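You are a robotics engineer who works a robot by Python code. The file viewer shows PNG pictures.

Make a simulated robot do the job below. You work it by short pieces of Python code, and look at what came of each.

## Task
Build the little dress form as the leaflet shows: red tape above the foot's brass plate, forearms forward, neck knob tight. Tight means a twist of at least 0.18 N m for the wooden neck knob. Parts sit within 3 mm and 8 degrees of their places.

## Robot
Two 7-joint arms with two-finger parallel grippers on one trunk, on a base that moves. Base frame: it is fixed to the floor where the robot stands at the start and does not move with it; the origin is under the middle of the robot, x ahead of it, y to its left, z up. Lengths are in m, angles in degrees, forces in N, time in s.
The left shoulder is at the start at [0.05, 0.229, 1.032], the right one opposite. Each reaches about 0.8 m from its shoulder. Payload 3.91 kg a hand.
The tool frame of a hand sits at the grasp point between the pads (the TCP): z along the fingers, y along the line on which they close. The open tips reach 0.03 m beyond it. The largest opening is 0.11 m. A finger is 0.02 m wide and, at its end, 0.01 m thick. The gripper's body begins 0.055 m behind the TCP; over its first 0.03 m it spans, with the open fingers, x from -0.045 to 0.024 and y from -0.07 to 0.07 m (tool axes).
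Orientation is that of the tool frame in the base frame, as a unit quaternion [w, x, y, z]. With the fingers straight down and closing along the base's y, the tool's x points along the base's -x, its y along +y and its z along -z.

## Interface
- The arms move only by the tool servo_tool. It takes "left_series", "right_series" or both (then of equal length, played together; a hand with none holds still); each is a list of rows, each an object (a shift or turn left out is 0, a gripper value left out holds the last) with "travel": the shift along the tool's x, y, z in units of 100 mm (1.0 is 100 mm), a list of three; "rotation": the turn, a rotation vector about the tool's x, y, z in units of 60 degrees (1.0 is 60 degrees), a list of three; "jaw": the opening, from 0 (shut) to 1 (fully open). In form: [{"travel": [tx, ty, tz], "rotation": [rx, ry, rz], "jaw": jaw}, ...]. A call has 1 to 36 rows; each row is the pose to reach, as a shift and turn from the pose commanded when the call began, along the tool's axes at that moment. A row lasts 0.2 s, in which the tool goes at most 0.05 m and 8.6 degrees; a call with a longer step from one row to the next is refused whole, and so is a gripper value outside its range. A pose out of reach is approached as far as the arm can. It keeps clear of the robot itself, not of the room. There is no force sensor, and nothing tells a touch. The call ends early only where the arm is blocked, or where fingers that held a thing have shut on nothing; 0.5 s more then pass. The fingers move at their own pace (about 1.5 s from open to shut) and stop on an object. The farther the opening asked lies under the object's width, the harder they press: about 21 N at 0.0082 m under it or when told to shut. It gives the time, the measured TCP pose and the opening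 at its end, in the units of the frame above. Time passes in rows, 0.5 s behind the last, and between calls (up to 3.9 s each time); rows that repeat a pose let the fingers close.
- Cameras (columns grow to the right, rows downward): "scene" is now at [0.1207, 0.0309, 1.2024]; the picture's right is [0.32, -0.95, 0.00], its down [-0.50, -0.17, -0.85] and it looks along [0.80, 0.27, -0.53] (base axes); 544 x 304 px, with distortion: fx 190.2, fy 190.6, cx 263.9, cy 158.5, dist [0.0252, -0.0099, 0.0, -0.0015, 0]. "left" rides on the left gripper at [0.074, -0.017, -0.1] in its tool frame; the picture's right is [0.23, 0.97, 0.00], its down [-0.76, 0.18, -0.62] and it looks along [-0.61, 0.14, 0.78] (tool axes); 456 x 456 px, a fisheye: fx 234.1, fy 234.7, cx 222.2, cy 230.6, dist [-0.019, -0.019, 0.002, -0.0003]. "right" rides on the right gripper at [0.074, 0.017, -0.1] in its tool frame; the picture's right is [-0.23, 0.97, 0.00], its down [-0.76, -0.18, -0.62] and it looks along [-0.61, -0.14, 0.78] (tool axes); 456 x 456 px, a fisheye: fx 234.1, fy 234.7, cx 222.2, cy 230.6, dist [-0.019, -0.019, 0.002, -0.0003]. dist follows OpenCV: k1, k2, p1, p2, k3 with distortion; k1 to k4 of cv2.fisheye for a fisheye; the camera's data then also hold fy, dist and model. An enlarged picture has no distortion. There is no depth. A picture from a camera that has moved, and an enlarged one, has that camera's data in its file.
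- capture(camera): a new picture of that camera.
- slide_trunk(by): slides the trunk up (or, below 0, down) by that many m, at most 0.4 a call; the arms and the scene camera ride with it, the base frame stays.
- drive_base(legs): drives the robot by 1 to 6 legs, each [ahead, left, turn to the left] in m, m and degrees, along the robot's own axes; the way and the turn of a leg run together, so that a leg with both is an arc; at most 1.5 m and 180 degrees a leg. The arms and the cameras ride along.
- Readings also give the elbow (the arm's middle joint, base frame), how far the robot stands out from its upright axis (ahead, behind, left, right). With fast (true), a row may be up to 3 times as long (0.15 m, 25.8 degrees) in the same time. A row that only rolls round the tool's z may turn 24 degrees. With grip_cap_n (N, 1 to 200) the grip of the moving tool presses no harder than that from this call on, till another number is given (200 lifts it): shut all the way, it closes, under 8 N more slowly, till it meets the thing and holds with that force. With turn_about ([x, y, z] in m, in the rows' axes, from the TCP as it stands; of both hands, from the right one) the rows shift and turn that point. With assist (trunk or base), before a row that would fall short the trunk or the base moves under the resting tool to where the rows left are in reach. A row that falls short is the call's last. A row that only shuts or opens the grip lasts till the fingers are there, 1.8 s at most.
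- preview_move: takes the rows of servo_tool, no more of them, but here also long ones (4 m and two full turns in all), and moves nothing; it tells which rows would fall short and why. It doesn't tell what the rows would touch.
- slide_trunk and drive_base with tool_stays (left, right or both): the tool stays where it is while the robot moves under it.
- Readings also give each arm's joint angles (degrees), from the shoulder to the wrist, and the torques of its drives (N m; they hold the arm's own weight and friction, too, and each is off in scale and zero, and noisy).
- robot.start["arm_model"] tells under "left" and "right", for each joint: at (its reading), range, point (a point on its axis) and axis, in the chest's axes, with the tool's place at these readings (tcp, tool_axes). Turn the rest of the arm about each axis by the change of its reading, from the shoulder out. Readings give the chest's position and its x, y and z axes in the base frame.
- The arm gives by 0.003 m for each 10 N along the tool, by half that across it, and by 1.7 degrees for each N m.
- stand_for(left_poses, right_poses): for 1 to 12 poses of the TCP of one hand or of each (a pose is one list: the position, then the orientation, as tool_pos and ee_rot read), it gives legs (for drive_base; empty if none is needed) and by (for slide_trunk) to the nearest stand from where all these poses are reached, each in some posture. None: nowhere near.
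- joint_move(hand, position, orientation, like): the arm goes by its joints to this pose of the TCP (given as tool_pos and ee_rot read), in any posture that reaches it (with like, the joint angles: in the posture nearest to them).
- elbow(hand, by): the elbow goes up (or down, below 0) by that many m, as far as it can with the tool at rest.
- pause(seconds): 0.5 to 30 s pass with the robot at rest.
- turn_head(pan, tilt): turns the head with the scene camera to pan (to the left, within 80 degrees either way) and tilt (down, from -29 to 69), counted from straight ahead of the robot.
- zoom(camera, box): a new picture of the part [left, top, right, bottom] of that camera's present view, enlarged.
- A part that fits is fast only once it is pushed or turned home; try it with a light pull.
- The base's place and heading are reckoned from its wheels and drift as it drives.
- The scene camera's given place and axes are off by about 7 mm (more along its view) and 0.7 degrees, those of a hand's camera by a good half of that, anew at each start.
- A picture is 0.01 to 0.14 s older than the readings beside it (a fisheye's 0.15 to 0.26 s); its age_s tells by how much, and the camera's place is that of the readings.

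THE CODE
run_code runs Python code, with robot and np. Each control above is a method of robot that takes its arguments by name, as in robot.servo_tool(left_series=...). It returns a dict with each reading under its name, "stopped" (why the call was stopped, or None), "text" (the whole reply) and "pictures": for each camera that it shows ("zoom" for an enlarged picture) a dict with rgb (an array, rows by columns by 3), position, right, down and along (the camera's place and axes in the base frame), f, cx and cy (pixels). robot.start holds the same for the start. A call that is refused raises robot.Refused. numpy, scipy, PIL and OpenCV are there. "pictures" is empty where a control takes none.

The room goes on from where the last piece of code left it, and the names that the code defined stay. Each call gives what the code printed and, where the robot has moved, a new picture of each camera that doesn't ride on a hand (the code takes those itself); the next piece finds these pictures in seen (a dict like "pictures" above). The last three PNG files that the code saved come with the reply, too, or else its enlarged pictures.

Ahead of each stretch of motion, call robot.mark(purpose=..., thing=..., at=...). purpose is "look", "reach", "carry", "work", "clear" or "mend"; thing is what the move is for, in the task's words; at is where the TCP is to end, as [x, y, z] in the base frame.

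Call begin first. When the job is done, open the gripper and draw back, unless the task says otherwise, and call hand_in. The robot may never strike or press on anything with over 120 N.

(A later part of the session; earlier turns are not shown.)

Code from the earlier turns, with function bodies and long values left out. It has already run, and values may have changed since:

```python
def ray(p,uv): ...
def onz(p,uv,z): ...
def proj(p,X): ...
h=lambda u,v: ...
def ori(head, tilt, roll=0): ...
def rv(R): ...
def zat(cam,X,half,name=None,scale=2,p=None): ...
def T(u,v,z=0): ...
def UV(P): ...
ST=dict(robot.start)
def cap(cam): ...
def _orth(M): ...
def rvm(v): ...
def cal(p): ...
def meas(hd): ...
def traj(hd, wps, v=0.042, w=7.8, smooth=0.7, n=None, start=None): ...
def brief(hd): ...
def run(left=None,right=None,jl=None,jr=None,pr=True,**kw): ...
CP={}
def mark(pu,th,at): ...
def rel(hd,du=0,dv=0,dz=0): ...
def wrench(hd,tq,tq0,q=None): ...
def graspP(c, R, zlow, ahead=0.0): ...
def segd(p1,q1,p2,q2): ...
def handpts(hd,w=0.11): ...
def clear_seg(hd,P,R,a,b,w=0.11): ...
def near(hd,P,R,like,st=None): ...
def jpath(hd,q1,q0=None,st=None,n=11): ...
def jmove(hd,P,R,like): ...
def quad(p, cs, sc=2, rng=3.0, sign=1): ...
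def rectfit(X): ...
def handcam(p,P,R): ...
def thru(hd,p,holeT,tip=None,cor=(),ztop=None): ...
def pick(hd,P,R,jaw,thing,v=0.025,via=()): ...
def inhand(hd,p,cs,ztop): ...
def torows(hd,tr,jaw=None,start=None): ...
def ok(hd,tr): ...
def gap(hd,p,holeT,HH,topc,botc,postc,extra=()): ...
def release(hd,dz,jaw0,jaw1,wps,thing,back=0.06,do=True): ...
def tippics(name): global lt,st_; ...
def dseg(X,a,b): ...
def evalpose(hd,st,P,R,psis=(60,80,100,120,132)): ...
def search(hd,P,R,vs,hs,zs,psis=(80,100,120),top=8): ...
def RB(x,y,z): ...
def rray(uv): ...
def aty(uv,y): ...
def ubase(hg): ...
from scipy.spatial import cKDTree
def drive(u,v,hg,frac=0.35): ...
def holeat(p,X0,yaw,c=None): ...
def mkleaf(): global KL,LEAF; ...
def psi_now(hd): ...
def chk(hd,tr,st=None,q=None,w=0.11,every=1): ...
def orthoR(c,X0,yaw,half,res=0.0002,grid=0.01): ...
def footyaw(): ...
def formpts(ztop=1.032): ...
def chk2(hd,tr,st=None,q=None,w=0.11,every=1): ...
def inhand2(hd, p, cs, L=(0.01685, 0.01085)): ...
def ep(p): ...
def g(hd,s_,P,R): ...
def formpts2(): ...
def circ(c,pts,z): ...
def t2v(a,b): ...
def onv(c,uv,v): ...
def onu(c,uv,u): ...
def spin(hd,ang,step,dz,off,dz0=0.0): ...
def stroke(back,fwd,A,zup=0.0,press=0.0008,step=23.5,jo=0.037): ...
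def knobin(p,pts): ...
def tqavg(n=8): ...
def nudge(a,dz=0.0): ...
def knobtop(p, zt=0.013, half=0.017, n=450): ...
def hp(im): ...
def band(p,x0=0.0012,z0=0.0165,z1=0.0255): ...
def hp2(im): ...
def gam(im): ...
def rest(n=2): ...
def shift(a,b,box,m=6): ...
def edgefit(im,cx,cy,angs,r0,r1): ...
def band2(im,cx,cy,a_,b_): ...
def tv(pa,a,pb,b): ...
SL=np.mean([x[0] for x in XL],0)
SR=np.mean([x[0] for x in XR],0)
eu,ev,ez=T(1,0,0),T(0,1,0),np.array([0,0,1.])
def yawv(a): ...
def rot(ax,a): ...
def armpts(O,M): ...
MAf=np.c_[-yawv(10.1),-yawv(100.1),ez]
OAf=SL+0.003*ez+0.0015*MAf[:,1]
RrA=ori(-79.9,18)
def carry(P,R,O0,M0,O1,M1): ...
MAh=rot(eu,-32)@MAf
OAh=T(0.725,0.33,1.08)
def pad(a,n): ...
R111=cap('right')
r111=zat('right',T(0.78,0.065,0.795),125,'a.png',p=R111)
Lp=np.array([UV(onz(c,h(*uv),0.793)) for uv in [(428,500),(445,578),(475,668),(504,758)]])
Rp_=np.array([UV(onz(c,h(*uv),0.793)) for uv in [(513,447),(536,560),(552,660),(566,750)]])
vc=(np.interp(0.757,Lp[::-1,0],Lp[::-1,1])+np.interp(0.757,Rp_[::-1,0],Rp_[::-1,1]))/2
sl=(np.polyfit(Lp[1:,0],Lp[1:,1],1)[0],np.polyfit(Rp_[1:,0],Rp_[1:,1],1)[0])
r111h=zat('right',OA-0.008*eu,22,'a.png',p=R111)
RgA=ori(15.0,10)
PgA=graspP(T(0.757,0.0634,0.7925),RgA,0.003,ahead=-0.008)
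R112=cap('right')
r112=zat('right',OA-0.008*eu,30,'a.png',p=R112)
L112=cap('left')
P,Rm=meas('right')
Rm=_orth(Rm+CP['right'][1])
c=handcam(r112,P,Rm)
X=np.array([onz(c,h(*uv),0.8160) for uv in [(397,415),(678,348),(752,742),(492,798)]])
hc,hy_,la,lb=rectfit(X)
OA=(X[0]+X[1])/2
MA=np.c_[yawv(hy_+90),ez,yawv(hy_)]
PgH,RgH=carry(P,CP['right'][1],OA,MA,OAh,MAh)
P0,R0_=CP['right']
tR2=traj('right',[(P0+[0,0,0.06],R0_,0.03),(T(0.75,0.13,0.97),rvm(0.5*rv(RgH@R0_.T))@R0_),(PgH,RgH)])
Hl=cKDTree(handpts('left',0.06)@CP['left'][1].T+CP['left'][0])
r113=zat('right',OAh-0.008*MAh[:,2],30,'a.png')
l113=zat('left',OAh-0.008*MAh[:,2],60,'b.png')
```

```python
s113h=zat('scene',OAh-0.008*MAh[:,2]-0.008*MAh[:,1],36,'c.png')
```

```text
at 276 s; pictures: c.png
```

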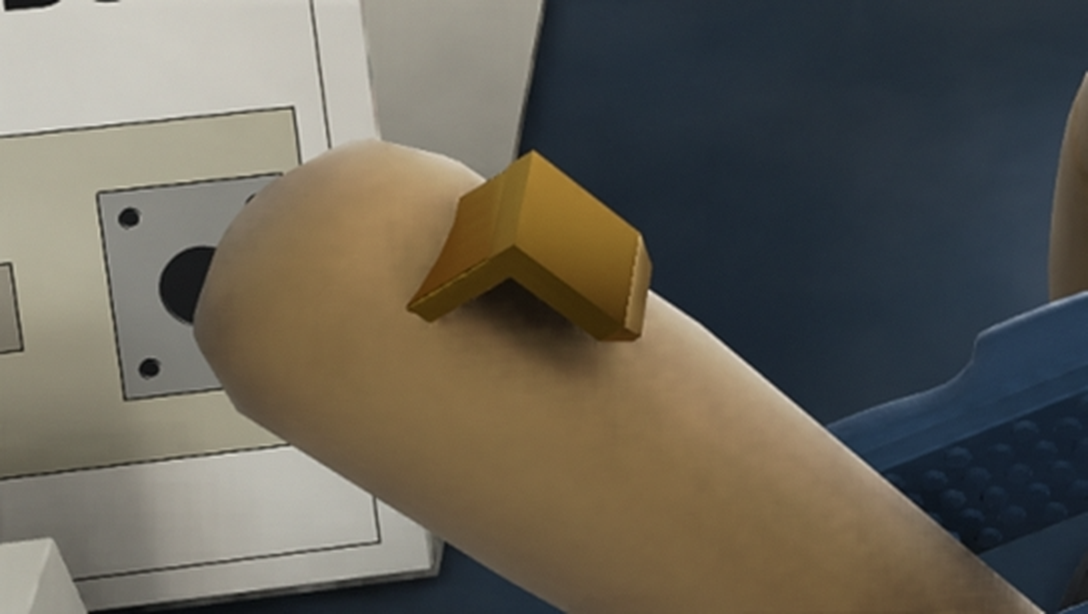

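```python
from scipy.optimize import least_squares
HP={'TF':(6,0,0),'TB':(-6,0,0),'BF':(6,0,-14),'BB':(-6,0,-14),'tF':(4.55,-1.0,-17),'tB':(-4.55,-1.0,-17),'iF':(6,-3,-3),'iB':(-6,-3,-3),'jF':(6,-3,-14),'jB':(-6,-3,-14)}
def fithook(views,O0,M0,sig=0.0012,rs=30):
    # views: (camera, {name: 2x pixel}); each camera may be off by a small shift
    def f(x):
        O=O0+x[:3]/1000;M=rvm(np.radians(x[3:6]))@M0;r=[x[3:6]/rs]
        for i,(c,pts) in enumerate(views):
            d=x[6+3*i:9+3*i]/1000;r.append(d/sig)
            for k_,uv in pts.items(): r.append((proj(c,O+d+M@np.array(HP[k_])/1000)[0]-np.array(h(*uv)))/0.7)
        return np.concatenate(r)
    s=least_squares(f,np.zeros(6+3*len(views)));x=s.x
    print('shift',UV(x[:3]).round(2),'turn about F,H,U',(M0.T@x[3:6]).round(2),'cams',[UV(x[6+3*i:9+3*i]).round(2) for i in range(len(views))],'rms',np.sqrt(np.mean(s.fun**2)).round(2))
    return O0+x[:3]/1000,rvm(np.radians(x[3:6]))@M0,[x[6+3*i:9+3*i]/1000 for i in range(len(views))]
O1,M1,ds=fithook([(cal(r113),dict(TF=(416,463),TB=(688,398),BB=(762,781),BF=(508,836),tF=(562,901),tB=(748,864))),(cal(l113),dict(TB=(393,494),TF=(490,515),BB=(381,503))),(cal(s113h),dict(TB=(533,150),TF=(514,245),BB=(639,234),BF=(624,327),iF=(512,278),jF=(599,341)))],OAh,MAh)
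c=cal(l113);OL=O1+ds[1]
def onplane(c,uv,O,n):
    o,d=ray(c,uv);return o+d*((O-o)@n)/(d@n)
for uv in ((482,690),(253,650),(372,802),(345,560)): print(M1.T@(onplane(c,h(*uv),OL-0.01*M1[:,2],M1[:,2])-OL)*1000)
c=cal(s113h);OS=O1+ds[2]
for uv in ((195,335),(238,410),(440,545),(555,612),(700,325),(860,455)): print(M1.T@(onplane(c,h(*uv),OS-0.005*M1[:,0],M1[:,0])-OS)*1000)
```

```text
shift [-0.55 -1.97  0.04] turn about F,H,U [-0.67  0.17  0.48] cams [array([ 0.09,  0.32, -0.84]), array([ 0.26, -0.09,  0.67]), array([-0.34, -0.23,  0.17])] rms 0.49
[ 11.7971 -20.4382 -10.    ]
[-19.3783 -21.4168 -10.    ]
[  0.1843 -37.8749 -10.    ]
[ -9.6216  -8.1297 -10.    ]
[ -5.     -38.9027   2.1748]
[ -5.     -43.542   -7.6086]
[ -5.     -43.6496 -34.33  ]
[ -5.     -42.6217 -49.7015]
[ -5.      -3.1001 -26.3614]
[ -5.      -3.6409 -51.0645]
at 276 s; pictures: none, as the robot has not moved
```

```python
rpt=OAf+MAf@[-0.0045,-0.0225,-0.022];PrA=rpt-RrA@[0,0,0.016]
PrH,RrH=carry(PrA,RrA,OAf,MAf,OL,M1)
r=pick('left',PrH,RrH,0.016,'first arm',v=0.022)
brief('right')
r114=zat('right',O1-0.008*M1[:,2],60,'a.png');l114=zat('left',O1-0.004*M1[:,2],40,'b.png');s114=zat('scene',OAh-0.03*MAh[:,2],110,'c.png')
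```

```text
t 277.9 left P [0.6467 0.4852 1.0601] err mm [-1.1 -1.1 -0.9] rot [-0.21  0.32 -0.24] w 0.0294
   q [83.2, 59.7, -65.1, 131.3, 114.7, -59.0, 161.2] elb [0.4694, 0.8713, 1.0947] chest [0.3339, 0.3547, 1.1072]
   tq [10.09, 0.26, 6.96, -0.66, -0.1, 0.94, 0.02]
t 277.9 right P [0.6607 0.4296 1.0105] err mm [ 0.1 -1.1  0.4] rot [-0.2  -0.12 -0.31] w 0.0256
   q [89.5, 48.9, -95.1, 129.4, -66.5, 20.6, -33.2] elb [0.6742, -0.0434, 1.105] chest [0.3339, 0.3547, 1.1072]
   tq [10.53, 1.36, 5.16, 1.32, 0.26, -0.82, 0.02]
at 278 s; pictures: scene, a.png, b.png, c.png
```

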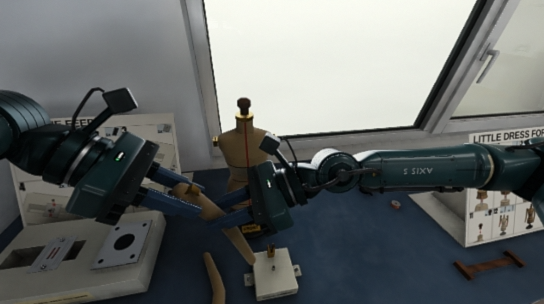

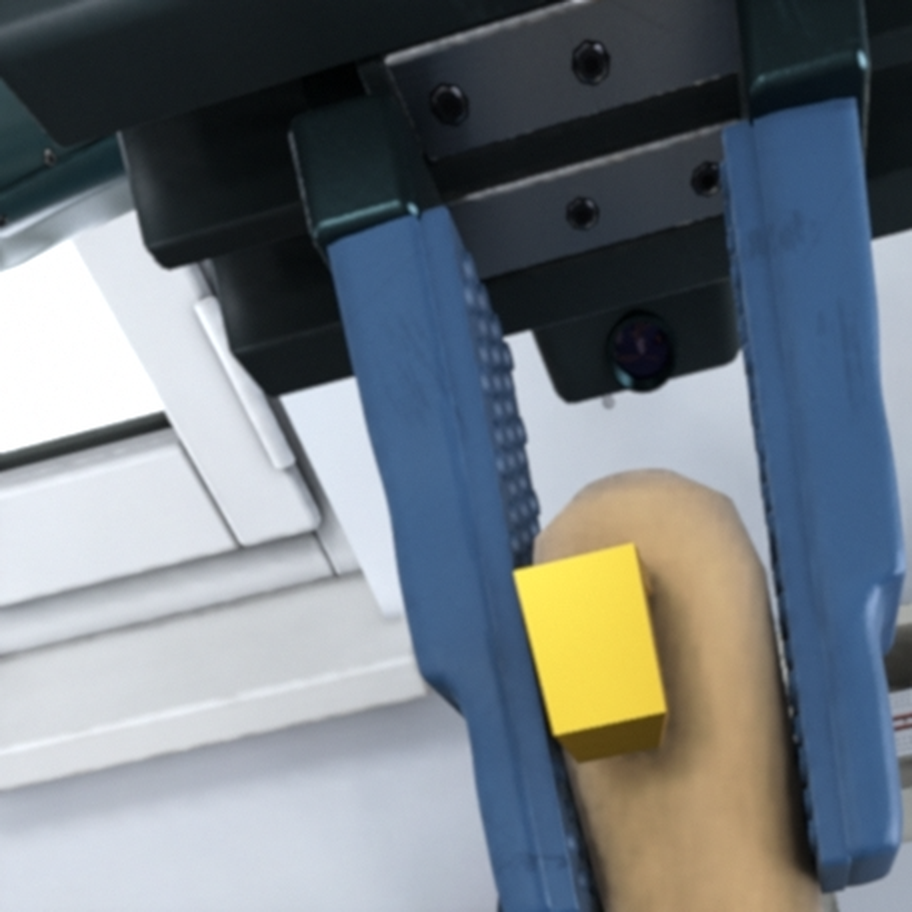

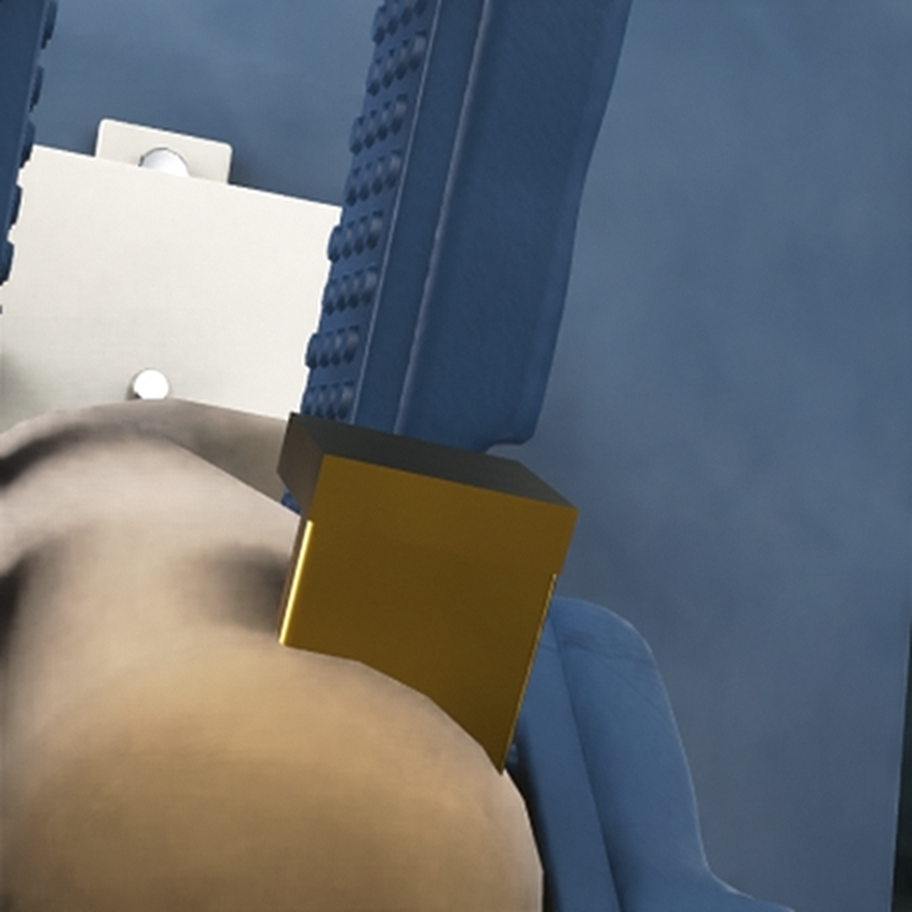

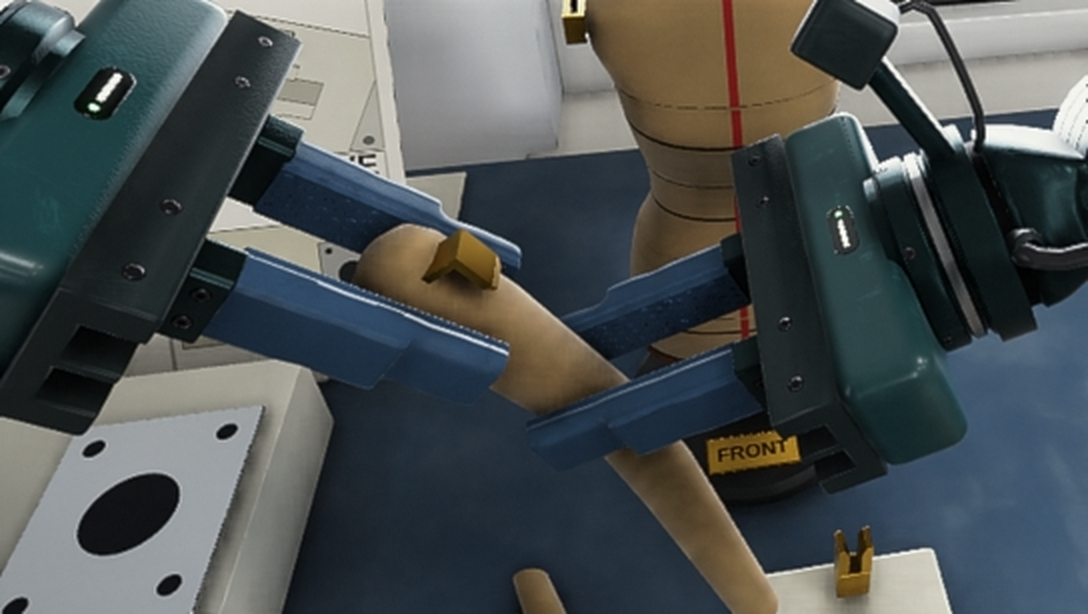

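```python
zs=[0.779,0.79,0.791,0.845,0.846,0.89,0.92,0.952,1.0,1.02,1.055,1.068,1.08,1.116,1.117,1.148];hu=[.075,.075,.015,.015,.043,.041,.037,.031,.042,.042,.032,.026,.02,.019,.014,.014];hv=[.075,.075,.025,.025,.062,.061,.054,.042,.05,.054,.061,.05,.02,.019,.014,.014]
Z=np.arange(0.779,1.149,0.003);a=np.linspace(0,2*np.pi,72,endpoint=False);sp=lambda x:np.sign(x)*np.abs(x)**(2/2.5)
FORM=np.array([T(0.884+np.interp(z,zs,hu)*sp(np.cos(t_)),0.239+np.interp(z,zs,hv)*sp(np.sin(t_)),z) for z in Z for t_ in a])
FORM=np.vstack([FORM]+[[S_+T(i,j,k_) for i in (-.009,0,.009) for j in (-.0044,.0044) for k_ in (0,-.007,-.014)] for S_ in (SL,SR)]);KF2=cKDTree(FORM)
# hook in the left hand
P,Rm=meas('left');Rm=_orth(Rm+CP['left'][1])
O2,M2,ds=fithook([(handcam(l114,P,Rm),dict(TB=(324,454),TF=(579,510),BB=(289,412),BF=(520,461),jB=(277,470))),(cal(r114),dict(TF=(513,571),TB=(635,544),BB=(666,711),BF=(555,736),tF=(579,761),tB=(659,747))),(cal(s114),dict(TB=(462,229),TF=(455,260),BB=(497,256),BF=(492,287),iF=(455,271),jF=(484,291)))],O1,M1)
OT=Rm.T@(O2+ds[0]-P);MT=Rm.T@M2;print(OT*1000,MT)
def handfor(O,M): R_=M@np.linalg.inv(MT);R_=_orth(R_);return O-R_@OT,R_
Ph,Rh=handfor(OAf+0.021*ez,MAf)
PR,RR=CP['right'];PL,RL=CP['left']
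MBf=np.c_[-yawv(10.1),yawv(100.1),ez];OBf=SR+0.003*ez+0.0015*MBf[:,1]
RrB=ori(100.1,18);PrB=OBf+MBf@[-0.0045,-0.0225,-0.022]-RrB@[0,0,0.016]
MBh=rot(eu,32)@MBf;OBh=T(0.725,0.225,1.08)
PrHB,RrHB=carry(PrB,RrB,OBf,MBf,OBh,MBh)
c1=[(PR,RR)]+traj('right',[(PR-RR[:,2]*0.065,RR,0.03)],smooth=0)
tR=traj('right',[(PrHB-RrHB[:,2]*0.075,RrHB)],start=c1[-1],v=0.025)
tL=traj('left',[(Ph+T(-0.075,0.016,0.012),Rh),(Ph+T(-0.005,0.006,0.008),Rh),(Ph,Rh,0.008)],v=0.03)
ok('right',c1+tR);ok('left',tL);chk2('right',c1+tR,w=0.06,every=2);chk2('left',tL,w=0.03)
print([round(KF2.query(armpts(P_+R_@OT,R_@MT))[0].min(),3) for P_,R_ in tL])
```

```text
shift [ 0.39  0.32 -0.49] turn about F,H,U [ 0.56 -0.28 -0.43] cams [array([-0.37,  0.25,  0.44]), array([ 0.28,  0.15, -0.54]), array([ 0.09, -0.4 ,  0.1 ])] rms 0.51
[27.6769  4.9887  1.6581] [[-0.0066  0.9536  0.301 ]
 [ 1.      0.0073 -0.0012]
 [-0.0033  0.301  -0.9536]]
right 10 rows: every row is in reach
left 10 rows: every row is in reach
0 [0.733 0.292 1.01 ] [ 89.  49. -94. 129. -66.  21. -33.] e 0.0 elb [ 0.65 -0.17  1.1 ] arm 0.108 hand 0.039 leaf 0.397
2 [0.732 0.251 1.026] [ 85.  57. -87. 131. -57.  29. -42.] e 0.0 elb [ 0.62 -0.2   1.09] arm 0.131 hand 0.047 leaf 0.361
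4 [0.732 0.225 1.04 ] [ 85.  62. -83. 131. -53.  35. -44.] e 0.0 elb [ 0.6  -0.22  1.1 ] arm 0.15 hand 0.062 leaf 0.341
6 [0.73  0.19  1.071] [ 93.  66. -80. 130. -50.  47. -38.] e 0.0 elb [ 0.58 -0.23  1.12] arm 0.186 hand 0.076 leaf 0.334
8 [0.729 0.154 1.102] [100.  68. -77. 126. -47.  61. -33.] e 0.0 elb [ 0.56 -0.23  1.14] arm 0.226 hand 0.093 leaf 0.341
9 [0.728 0.148 1.108] [101.  68. -76. 125. -46.  63. -32.] e 0.0 elb [ 0.56 -0.23  1.14] arm 0.234 hand 0.097 leaf 0.344
0 [0.738 0.348 1.063] [ 86.  58. -66. 129. 114. -62. 162.] e 0.0 elb [0.64 0.76 1.1 ] arm 0.216 hand 0.099 leaf 0.644
1 [0.755 0.348 1.07 ] [ 91.  53. -68. 124. 114. -69. 164.] e 0.0 elb [0.66 0.74 1.12] arm 0.208 hand 0.085 leaf 0.643
2 [0.774 0.347 1.077] [ 96.  48. -71. 118. 113. -76. 164.] e 0.0 elb [0.68 0.72 1.14] arm 0.195 hand 0.069 leaf 0.643
3 [0.793 0.346 1.084] [100.  42. -74. 111. 113. -83. 164.] e 0.0 elb [0.7  0.7  1.16] arm 0.178 hand 0.055 leaf 0.644
4 [0.813 0.345 1.09 ] [104.  37. -78. 104. 113. -89. 162.] e 0.0 elb [0.71 0.67 1.17] arm 0.162 hand 0.04 leaf 0.634
5 [0.838 0.342 1.09 ] [105.  34. -80.  98. 112. -90. 159.] e 0.0 elb [0.72 0.66 1.18] arm 0.151 hand 0.019 leaf 0.625
6 [0.865 0.338 1.089] [105.  31. -81.  91. 112. -90. 154.] e 0.0 elb [0.72 0.64 1.18] arm 0.143 hand 0.011 leaf 0.621
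7 [0.884 0.334 1.086] [105.  29. -83.  86. 111. -90. 151.] e 0.0 elb [0.73 0.63 1.18] arm 0.137 hand 0.009 leaf 0.617
8 [0.889 0.33  1.081] [105.  28. -84.  85. 111. -89. 151.] e 0.0 elb [0.73 0.63 1.18] arm 0.132 hand 0.004 leaf 0.613
9 [0.89  0.329 1.08 ] [105.  28. -84.  84. 111. -89. 151.] e 0.0 elb [0.73 0.63 1.18] arm 0.13 hand 0.003 leaf 0.611
[np.float64(0.096), np.float64(0.083), np.float64(0.071), np.float64(0.062), np.float64(0.052), np.float64(0.031), np.float64(0.011), np.float64(0.006), np.float64(0.004), np.float64(0.003)]
at 278 s; pictures: scene
```

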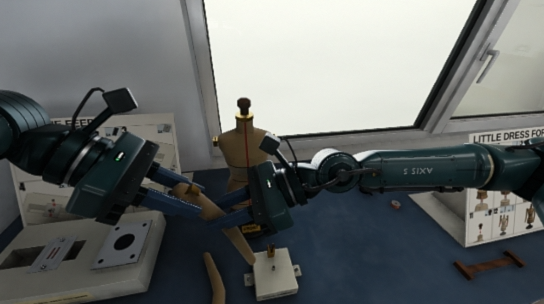

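```python
mark('clear','first arm',c1[-1][0]);run(right=c1,jr=0.06)
tR=traj('right',[(PrHB-RrHB[:,2]*0.075,RrHB)],v=0.02)
tL=traj('left',[(Ph+T(-0.075,0.02,0.012),Rh),(Ph+T(0,0.013,0.008),Rh),(Ph+T(0,0.001,0),Rh,0.008)],v=0.03)
n=max(len(tR),len(tL))+1;mark('carry','first arm',Ph)
run(right=pad(tR,n),left=pad(tL,n))
def looksock(S,hd,oth,n=''):
    a=zat(hd,S+0.008*ez,36,'a.png');b=zat('scene',S+0.006*ez,20,'b.png');c=zat(oth,S+0.006*ez,19,'c.png');return a,b,c
l115,s115,r115=looksock(SL,'left','right')
```

```text
t 279.9 right P [0.6689 0.3728 1.0357] err mm [-2.8  1.3  1.3] rot [-0.22 -0.12  0.27] w 0.06
   q [84.5, 60.9, -84.1, 131.2, -52.7, 32.2, -46.0] elb [0.6325, -0.0917, 1.0947] chest [0.334, 0.3549, 1.1072]
   tq [8.57, 1.66, 4.88, -0.09, 0.36, -0.8, 0.05]
t 282.2 left P [0.8071 0.4995 1.0807] err mm [-0.4  0.3  1. ] rot [-0.13  0.03 -0.01] w 0.0291
   q [100.3, 27.3, -77.0, 84.3, 106.5, -93.0, 151.8] elb [0.5964, 0.7591, 1.1636] chest [0.3339, 0.3547, 1.1074]
   tq [16.69, -0.54, 8.01, 0.21, 0.06, 0.47, 0.07]
t 282.2 right P [0.684  0.2895 1.1074] err mm [-0.8  0.7 -0.5] rot [-0.05  0.06 -0.01] w 0.06
   q [103.8, 68.0, -79.6, 125.4, -45.5, 62.6, -32.9] elb [0.5947, -0.1168, 1.1433] chest [0.3339, 0.3547, 1.1074]
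   tq [7.54, 0.11, 4.54, -1.98, 0.49, -0.63, -0.01]
at 282 s; pictures: scene, a.png, b.png, c.png
```

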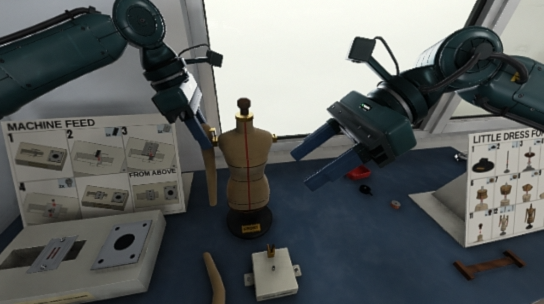

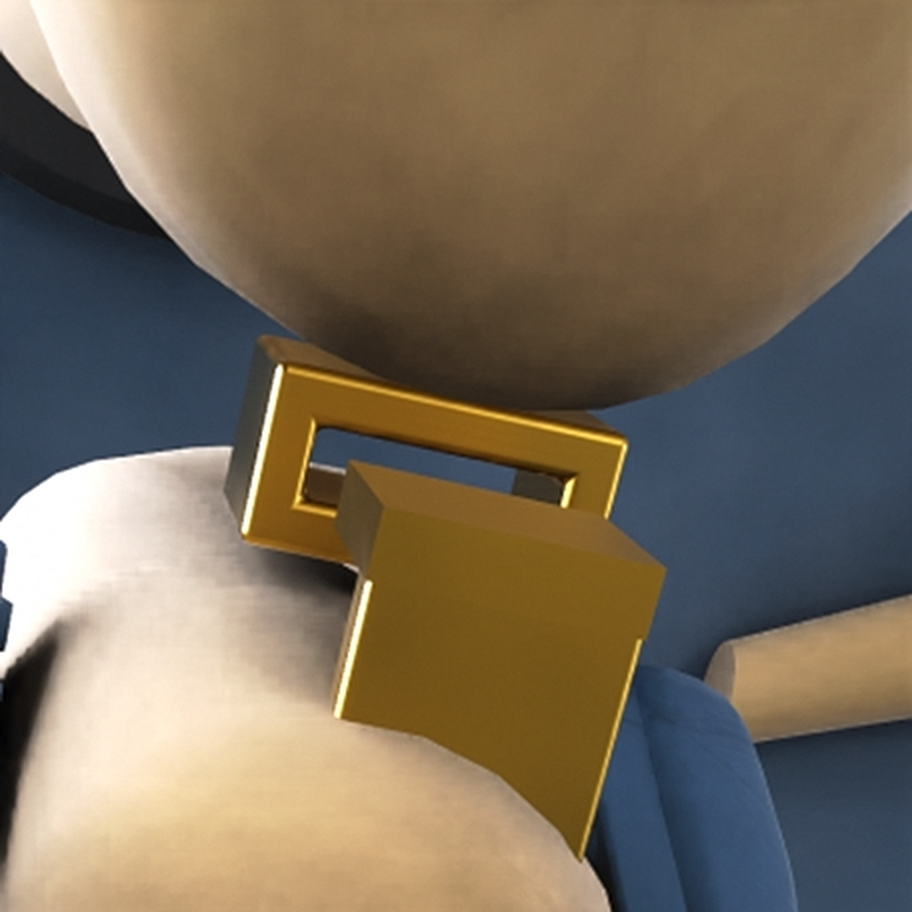

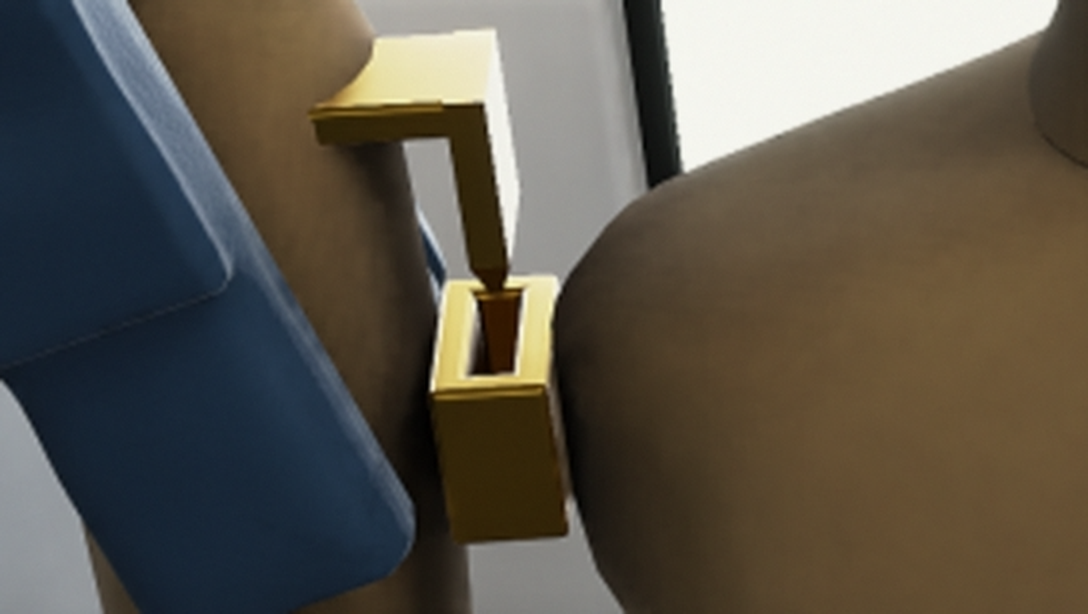

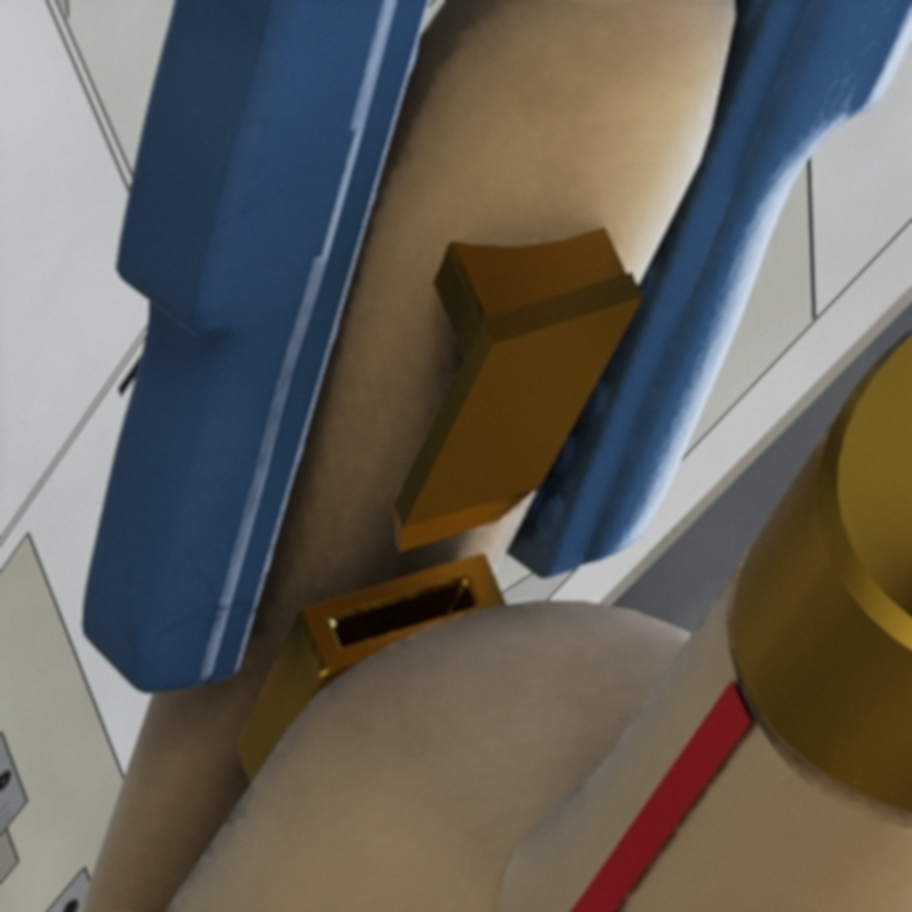

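```python
SP={'FI':(8.9,4.45,0),'FO':(8.9,-4.45,0),'BI':(-8.9,4.45,0),'BO':(-8.9,-4.45,0),'fi':(8.9,4.45,-14),'fo':(8.9,-4.45,-14),'bi':(-8.9,4.45,-14),'bo':(-8.9,-4.45,-14)}
def fitboth(views,O0,M0,S0,MS0):
    def f(x):
        O=O0+x[:3]/1000;M=rvm(np.radians(x[3:6]))@M0;S=S0+x[6:9]/1000;MS=rvm(np.radians(x[9:12]))@MS0;r=[x[3:6]/10,x[9:11]/0.5,x[11:12]/2]
        for i,(c,pts) in enumerate(views):
            d=x[12+3*i:15+3*i]/1000;r.append(d/0.0012)
            for k_,uv in pts.items():
                X=O+M@np.array(HP[k_])/1000 if k_ in HP else S+MS@np.array(SP[k_])/1000
                r.append((proj(c,X+d)[0]-np.array(h(*uv)))/0.8)
        return np.concatenate(r)
    s=least_squares(f,np.zeros(12+3*len(views)),loss='soft_l1');x=s.x
    O=O0+x[:3]/1000;M=rvm(np.radians(x[3:6]))@M0;S=S0+x[6:9]/1000;MS=rvm(np.radians(x[9:12]))@MS0
    tip=O+M@[0,-0.0015,-0.017]
    print('socket',UV(S),'turn',UV(x[9:12]).round(2),'socket-tip mm',(UV(S-tip)*1000).round(2),'hook->socket turn (u,v,z)',UV(np.degrees(rv(MS@M.T))).round(2),'rms',np.sqrt(np.mean(s.fun**2)).round(2))
    return O,M,S,MS,tip
V=[(cal(l115),dict(TB=(383,506),TF=(667,568),BB=(349,460),BF=(606,516),jB=(336,524),BI=(277,359),FI=(630,438),BO=(241,540),bi=(259,334),bo=(223,495))),
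   (cal(s115),dict(TB=(496,29),TF=(482,102),BF=(505,264),jF=(470,267),iF=(450,137),tF=(501,289),FO=(430,391),FI=(549,387),BO=(445,280),BI=(559,275),fo=(452,544),fi=(568,538))),
   (cal(r115),dict(TF=(493,343),TB=(641,294),BF=(403,526),tF=(402,551),FO=(302,608),BO=(485,553),FI=(322,681)))]
O3,M3,S3,MS3,tip=fitboth(V,OAf+0.021*ez,MAf,SL,MAf)
_=fitboth(V[1:],OAf+0.021*ez,MAf,SL,MAf);_=fitboth(V[::2],OAf+0.021*ez,MAf,SL,MAf)
```

```text
socket [0.8855 0.3049 1.0619] turn [ 0.3   0.34 -0.78] socket-tip mm [ 0.28  0.36 -6.85] hook->socket turn (u,v,z) [ 0.45 -0.22 -1.72] rms 2.22
socket [0.8878 0.305  1.0606] turn [0.88 0.01 0.04] socket-tip mm [-0.01  1.05 -6.66] hook->socket turn (u,v,z) [0.87 0.13 1.08] rms 2.52
socket [0.885  0.305  1.0616] turn [ 0.13  0.26 -0.22] socket-tip mm [ 0.17  0.18 -7.57] hook->socket turn (u,v,z) [ 0.21 -0.34 -0.15] rms 0.94
at 282 s; pictures: none, as the robot has not moved
```

```python
R=CP['left'][1];tqL=np.array(ST['left_joint torques'])
P1=rel('left',0.15,0.8,-3.5);P2=rel('left',0.15,0.8,-8)
mark('carry','first arm',P2)
tr=traj('left',[(P1,R,0.004),(P2,R,0.0025)],smooth=0)
r=run(left=tr+[tr[-1]])
l116,s116,r116=looksock(SL,'left','right');print(wrench('left',np.array(ST['left_joint torques']),tqL))
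```

```text
t 283.1 left P [0.8062 0.4991 1.0734] err mm [-1.3 -1.   1.7] rot [-0.29 -0.   -0.17] w 0.0291
   q [99.6, 27.8, -77.1, 85.2, 106.1, -92.2, 151.9] elb [0.5951, 0.7601, 1.1591] chest [0.3335, 0.3548, 1.1075]
   tq [14.29, -0.59, 6.51, 0.4, -0.01, 0.31, -0.01]
[-0.0198 -0.5514 -4.7777]
at 283 s; pictures: scene, a.png, b.png, c.png
```

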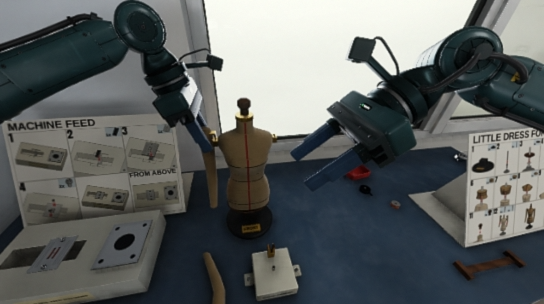

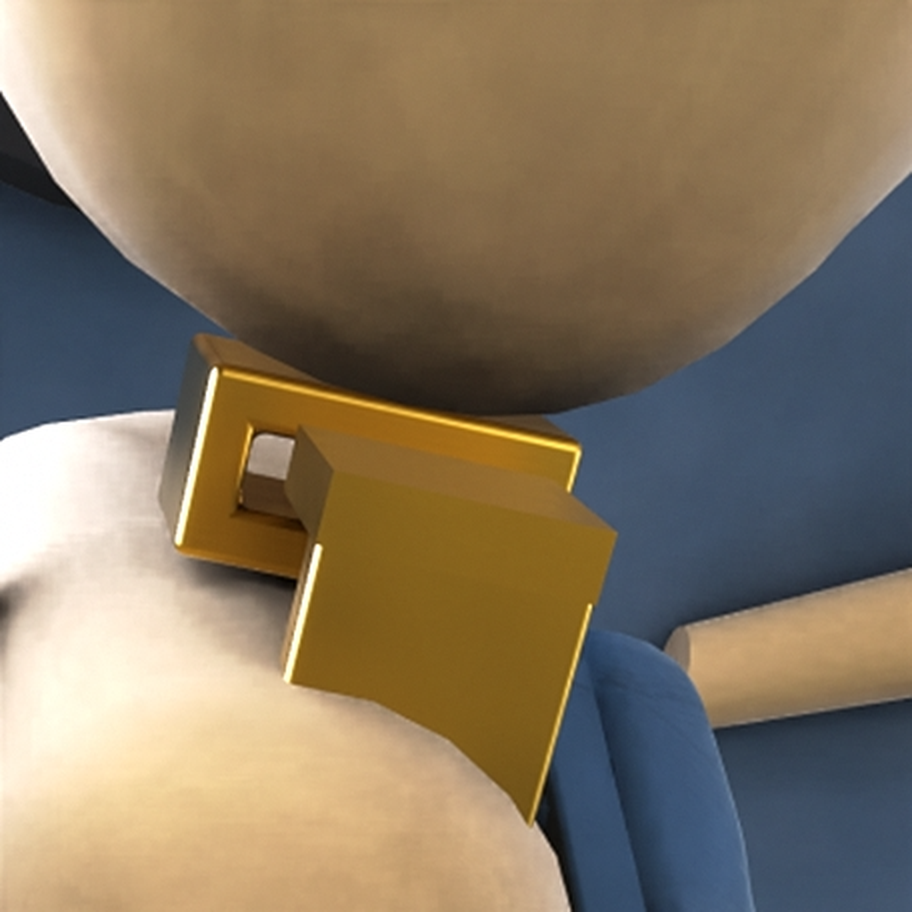

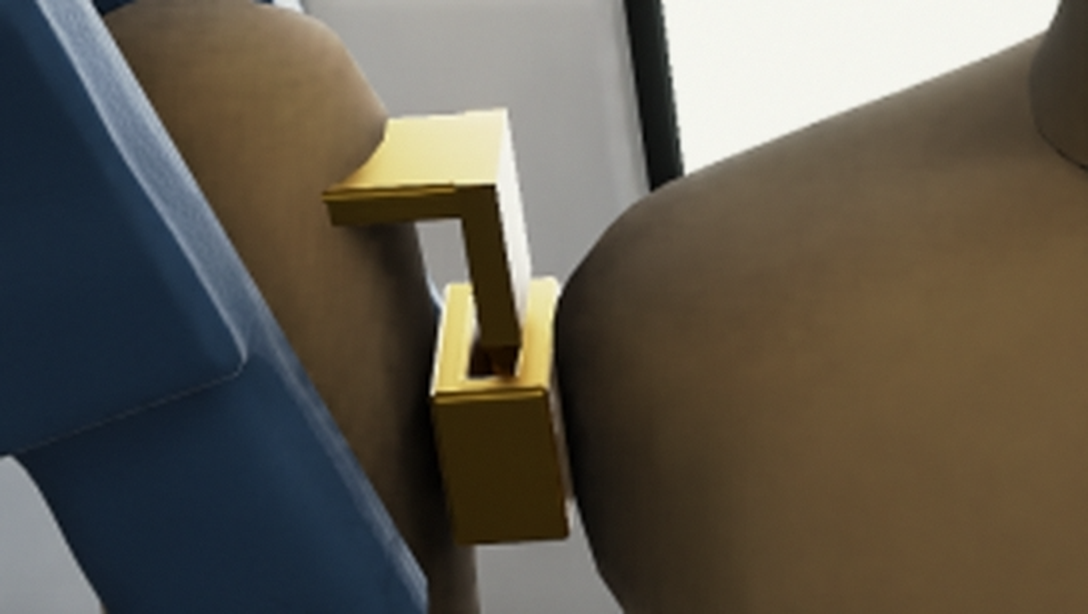

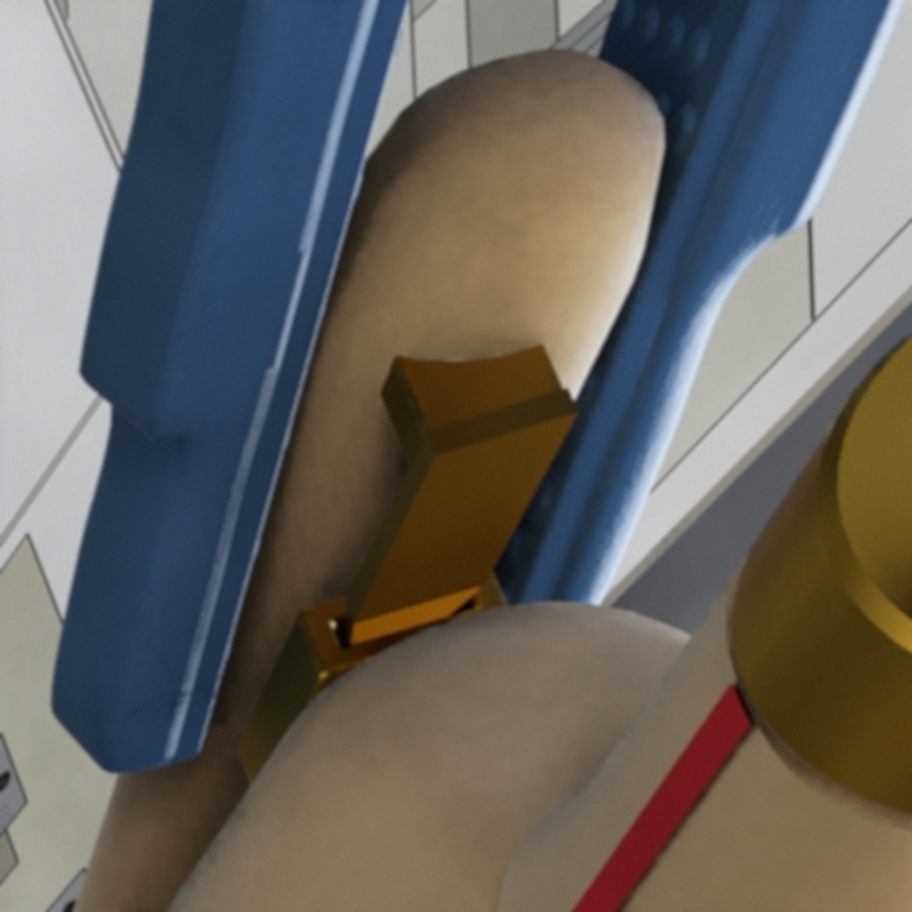

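```python
V=[(cal(l116),dict(TB=(333,471),TF=(617,533),BB=(299,425),BF=(555,481),jB=(285,489),BI=(213,364),FI=(585,445),BO=(173,553),bi=(196,333),bo=(159,505))),
   (cal(s116),dict(TB=(507,109),TF=(495,184),BF=(520,345),jF=(481,346),iF=(461,217),FO=(430,394),FI=(549,390),BO=(446,284),BI=(559,277),fo=(454,546),fi=(569,540))),
   (cal(r116),dict(TF=(433,456),TB=(579,408),BF=(352,622),tF=(353,645),FO=(303,610),FI=(322,683)))]
O3,M3,S3,MS3,tip=fitboth(V,OAf+0.014*ez,MAf,SL,MAf);d=UV(S3-tip)*1000
d=np.clip(d,-1.3,1.3)
P1=rel('left',d[0],d[1],0.3);P2=rel('left',d[0],d[1],-5)
tr=traj('left',[(P1,R,0.002),(P2,R,0.002)],smooth=0)
r=run(left=tr+[tr[-1]])
l117,s117,r117=looksock(SL,'left','right');print(wrench('left',np.array(ST['left_joint torques']),tqL))
```

```text
socket [0.8856 0.305  1.0617] turn [ 0.16  0.6  -0.1 ] socket-tip mm [ 1.21  1.31 -0.15] hook->socket turn (u,v,z) [0.32 0.15 0.33] rms 1.02
t 284.2 left P [0.8081 0.502  1.0728] err mm [-0.3  0.4  6.1] rot [-0.61 -0.18 -0.06] w 0.029
   q [99.3, 28.2, -77.0, 85.4, 105.9, -91.9, 151.6] elb [0.5964, 0.7646, 1.1558] chest [0.3328, 0.3546, 1.1076]
   tq [10.93, -0.81, 3.71, 0.82, -0.16, 0.03, 0.06]
[  0.0371  -1.3461 -12.4494]
at 284 s; pictures: scene, a.png, b.png, c.png
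```

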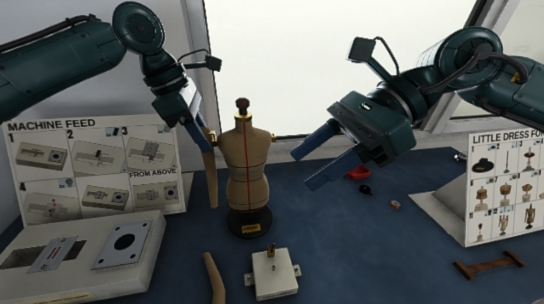

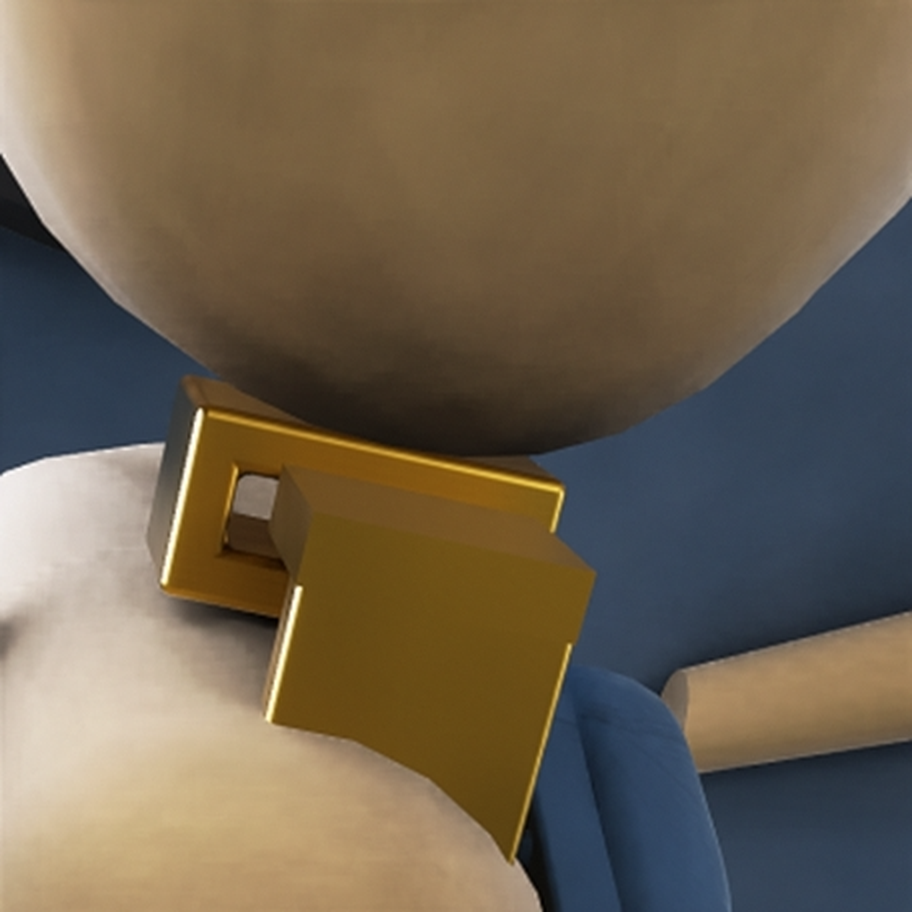

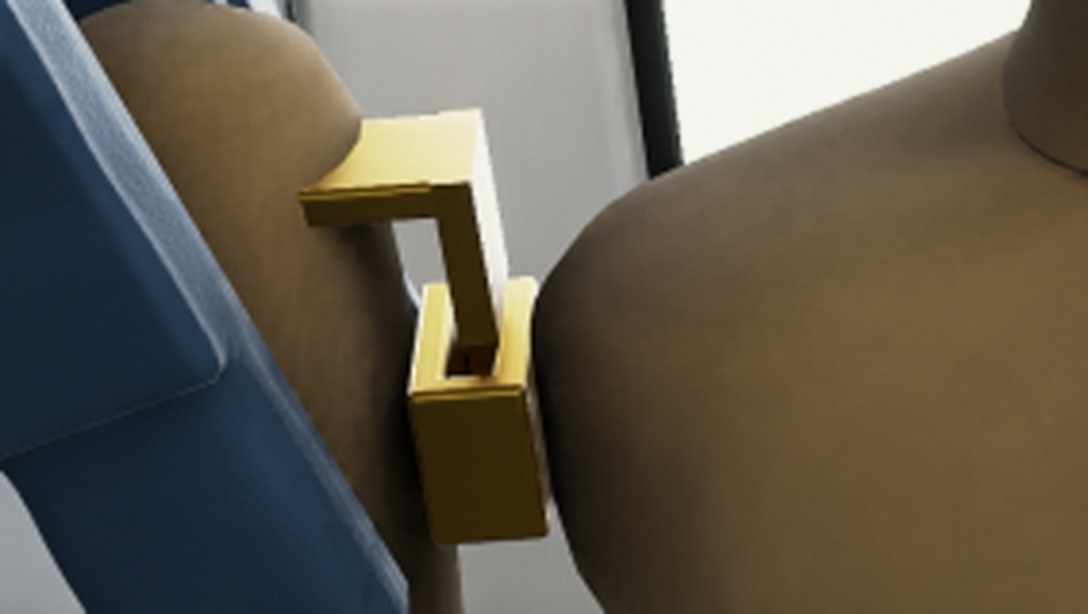

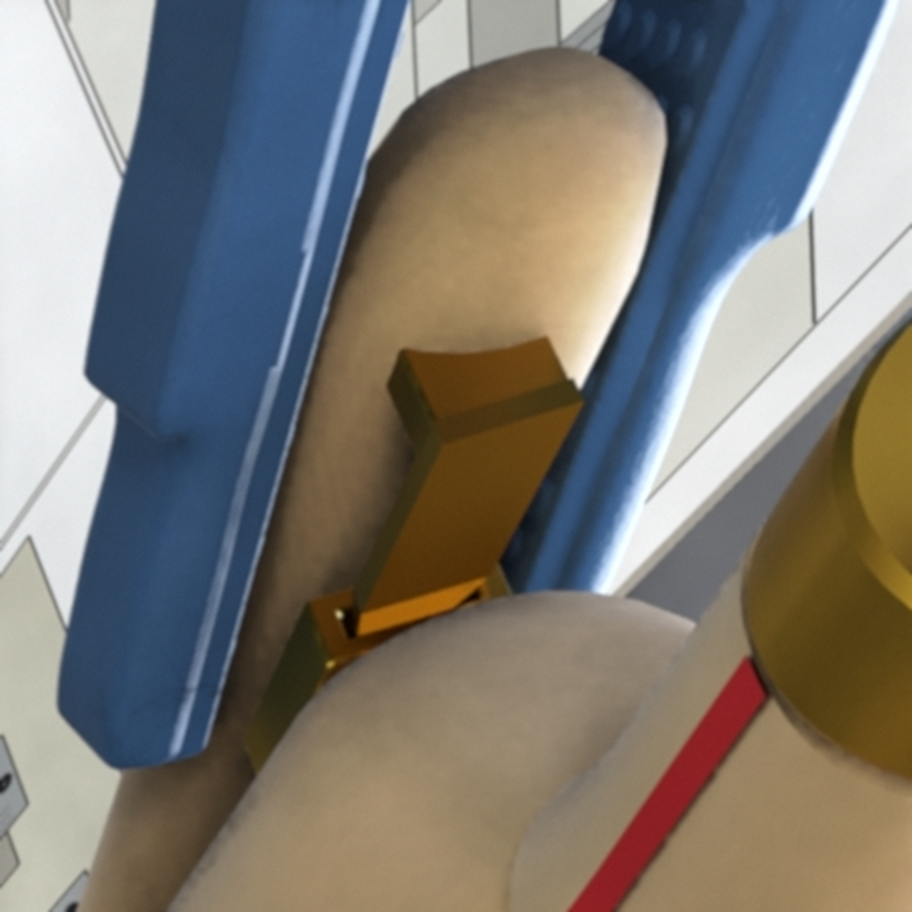

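```python
P1=rel('left',0,0,7.5);P2=rel('left',0.5,0,8.5)
mark('mend','first arm',P2)
tr=traj('left',[(P1,R,0.004),(P2,R,0.004)],smooth=0)
r=run(left=tr+[tr[-1]]*2)
l118,s118,r118=looksock(SL,'left','right');print(wrench('left',np.array(ST['left_joint torques']),tqL))
```

```text
t 285.3 left P [0.8089 0.5    1.0736] err mm [-0.  -1.7 -1.6] rot [-0.06  0.12 -0.02] w 0.0289
   q [99.7, 27.7, -77.0, 84.7, 106.1, -92.7, 151.6] elb [0.5972, 0.7589, 1.1583] chest [0.3334, 0.3558, 1.1092]
   tq [17.19, -0.49, 8.17, 0.05, 0.08, 0.43, 0.04]
[-0.1525  0.4015  0.8719]
at 285 s; pictures: scene, a.png, b.png, c.png
```

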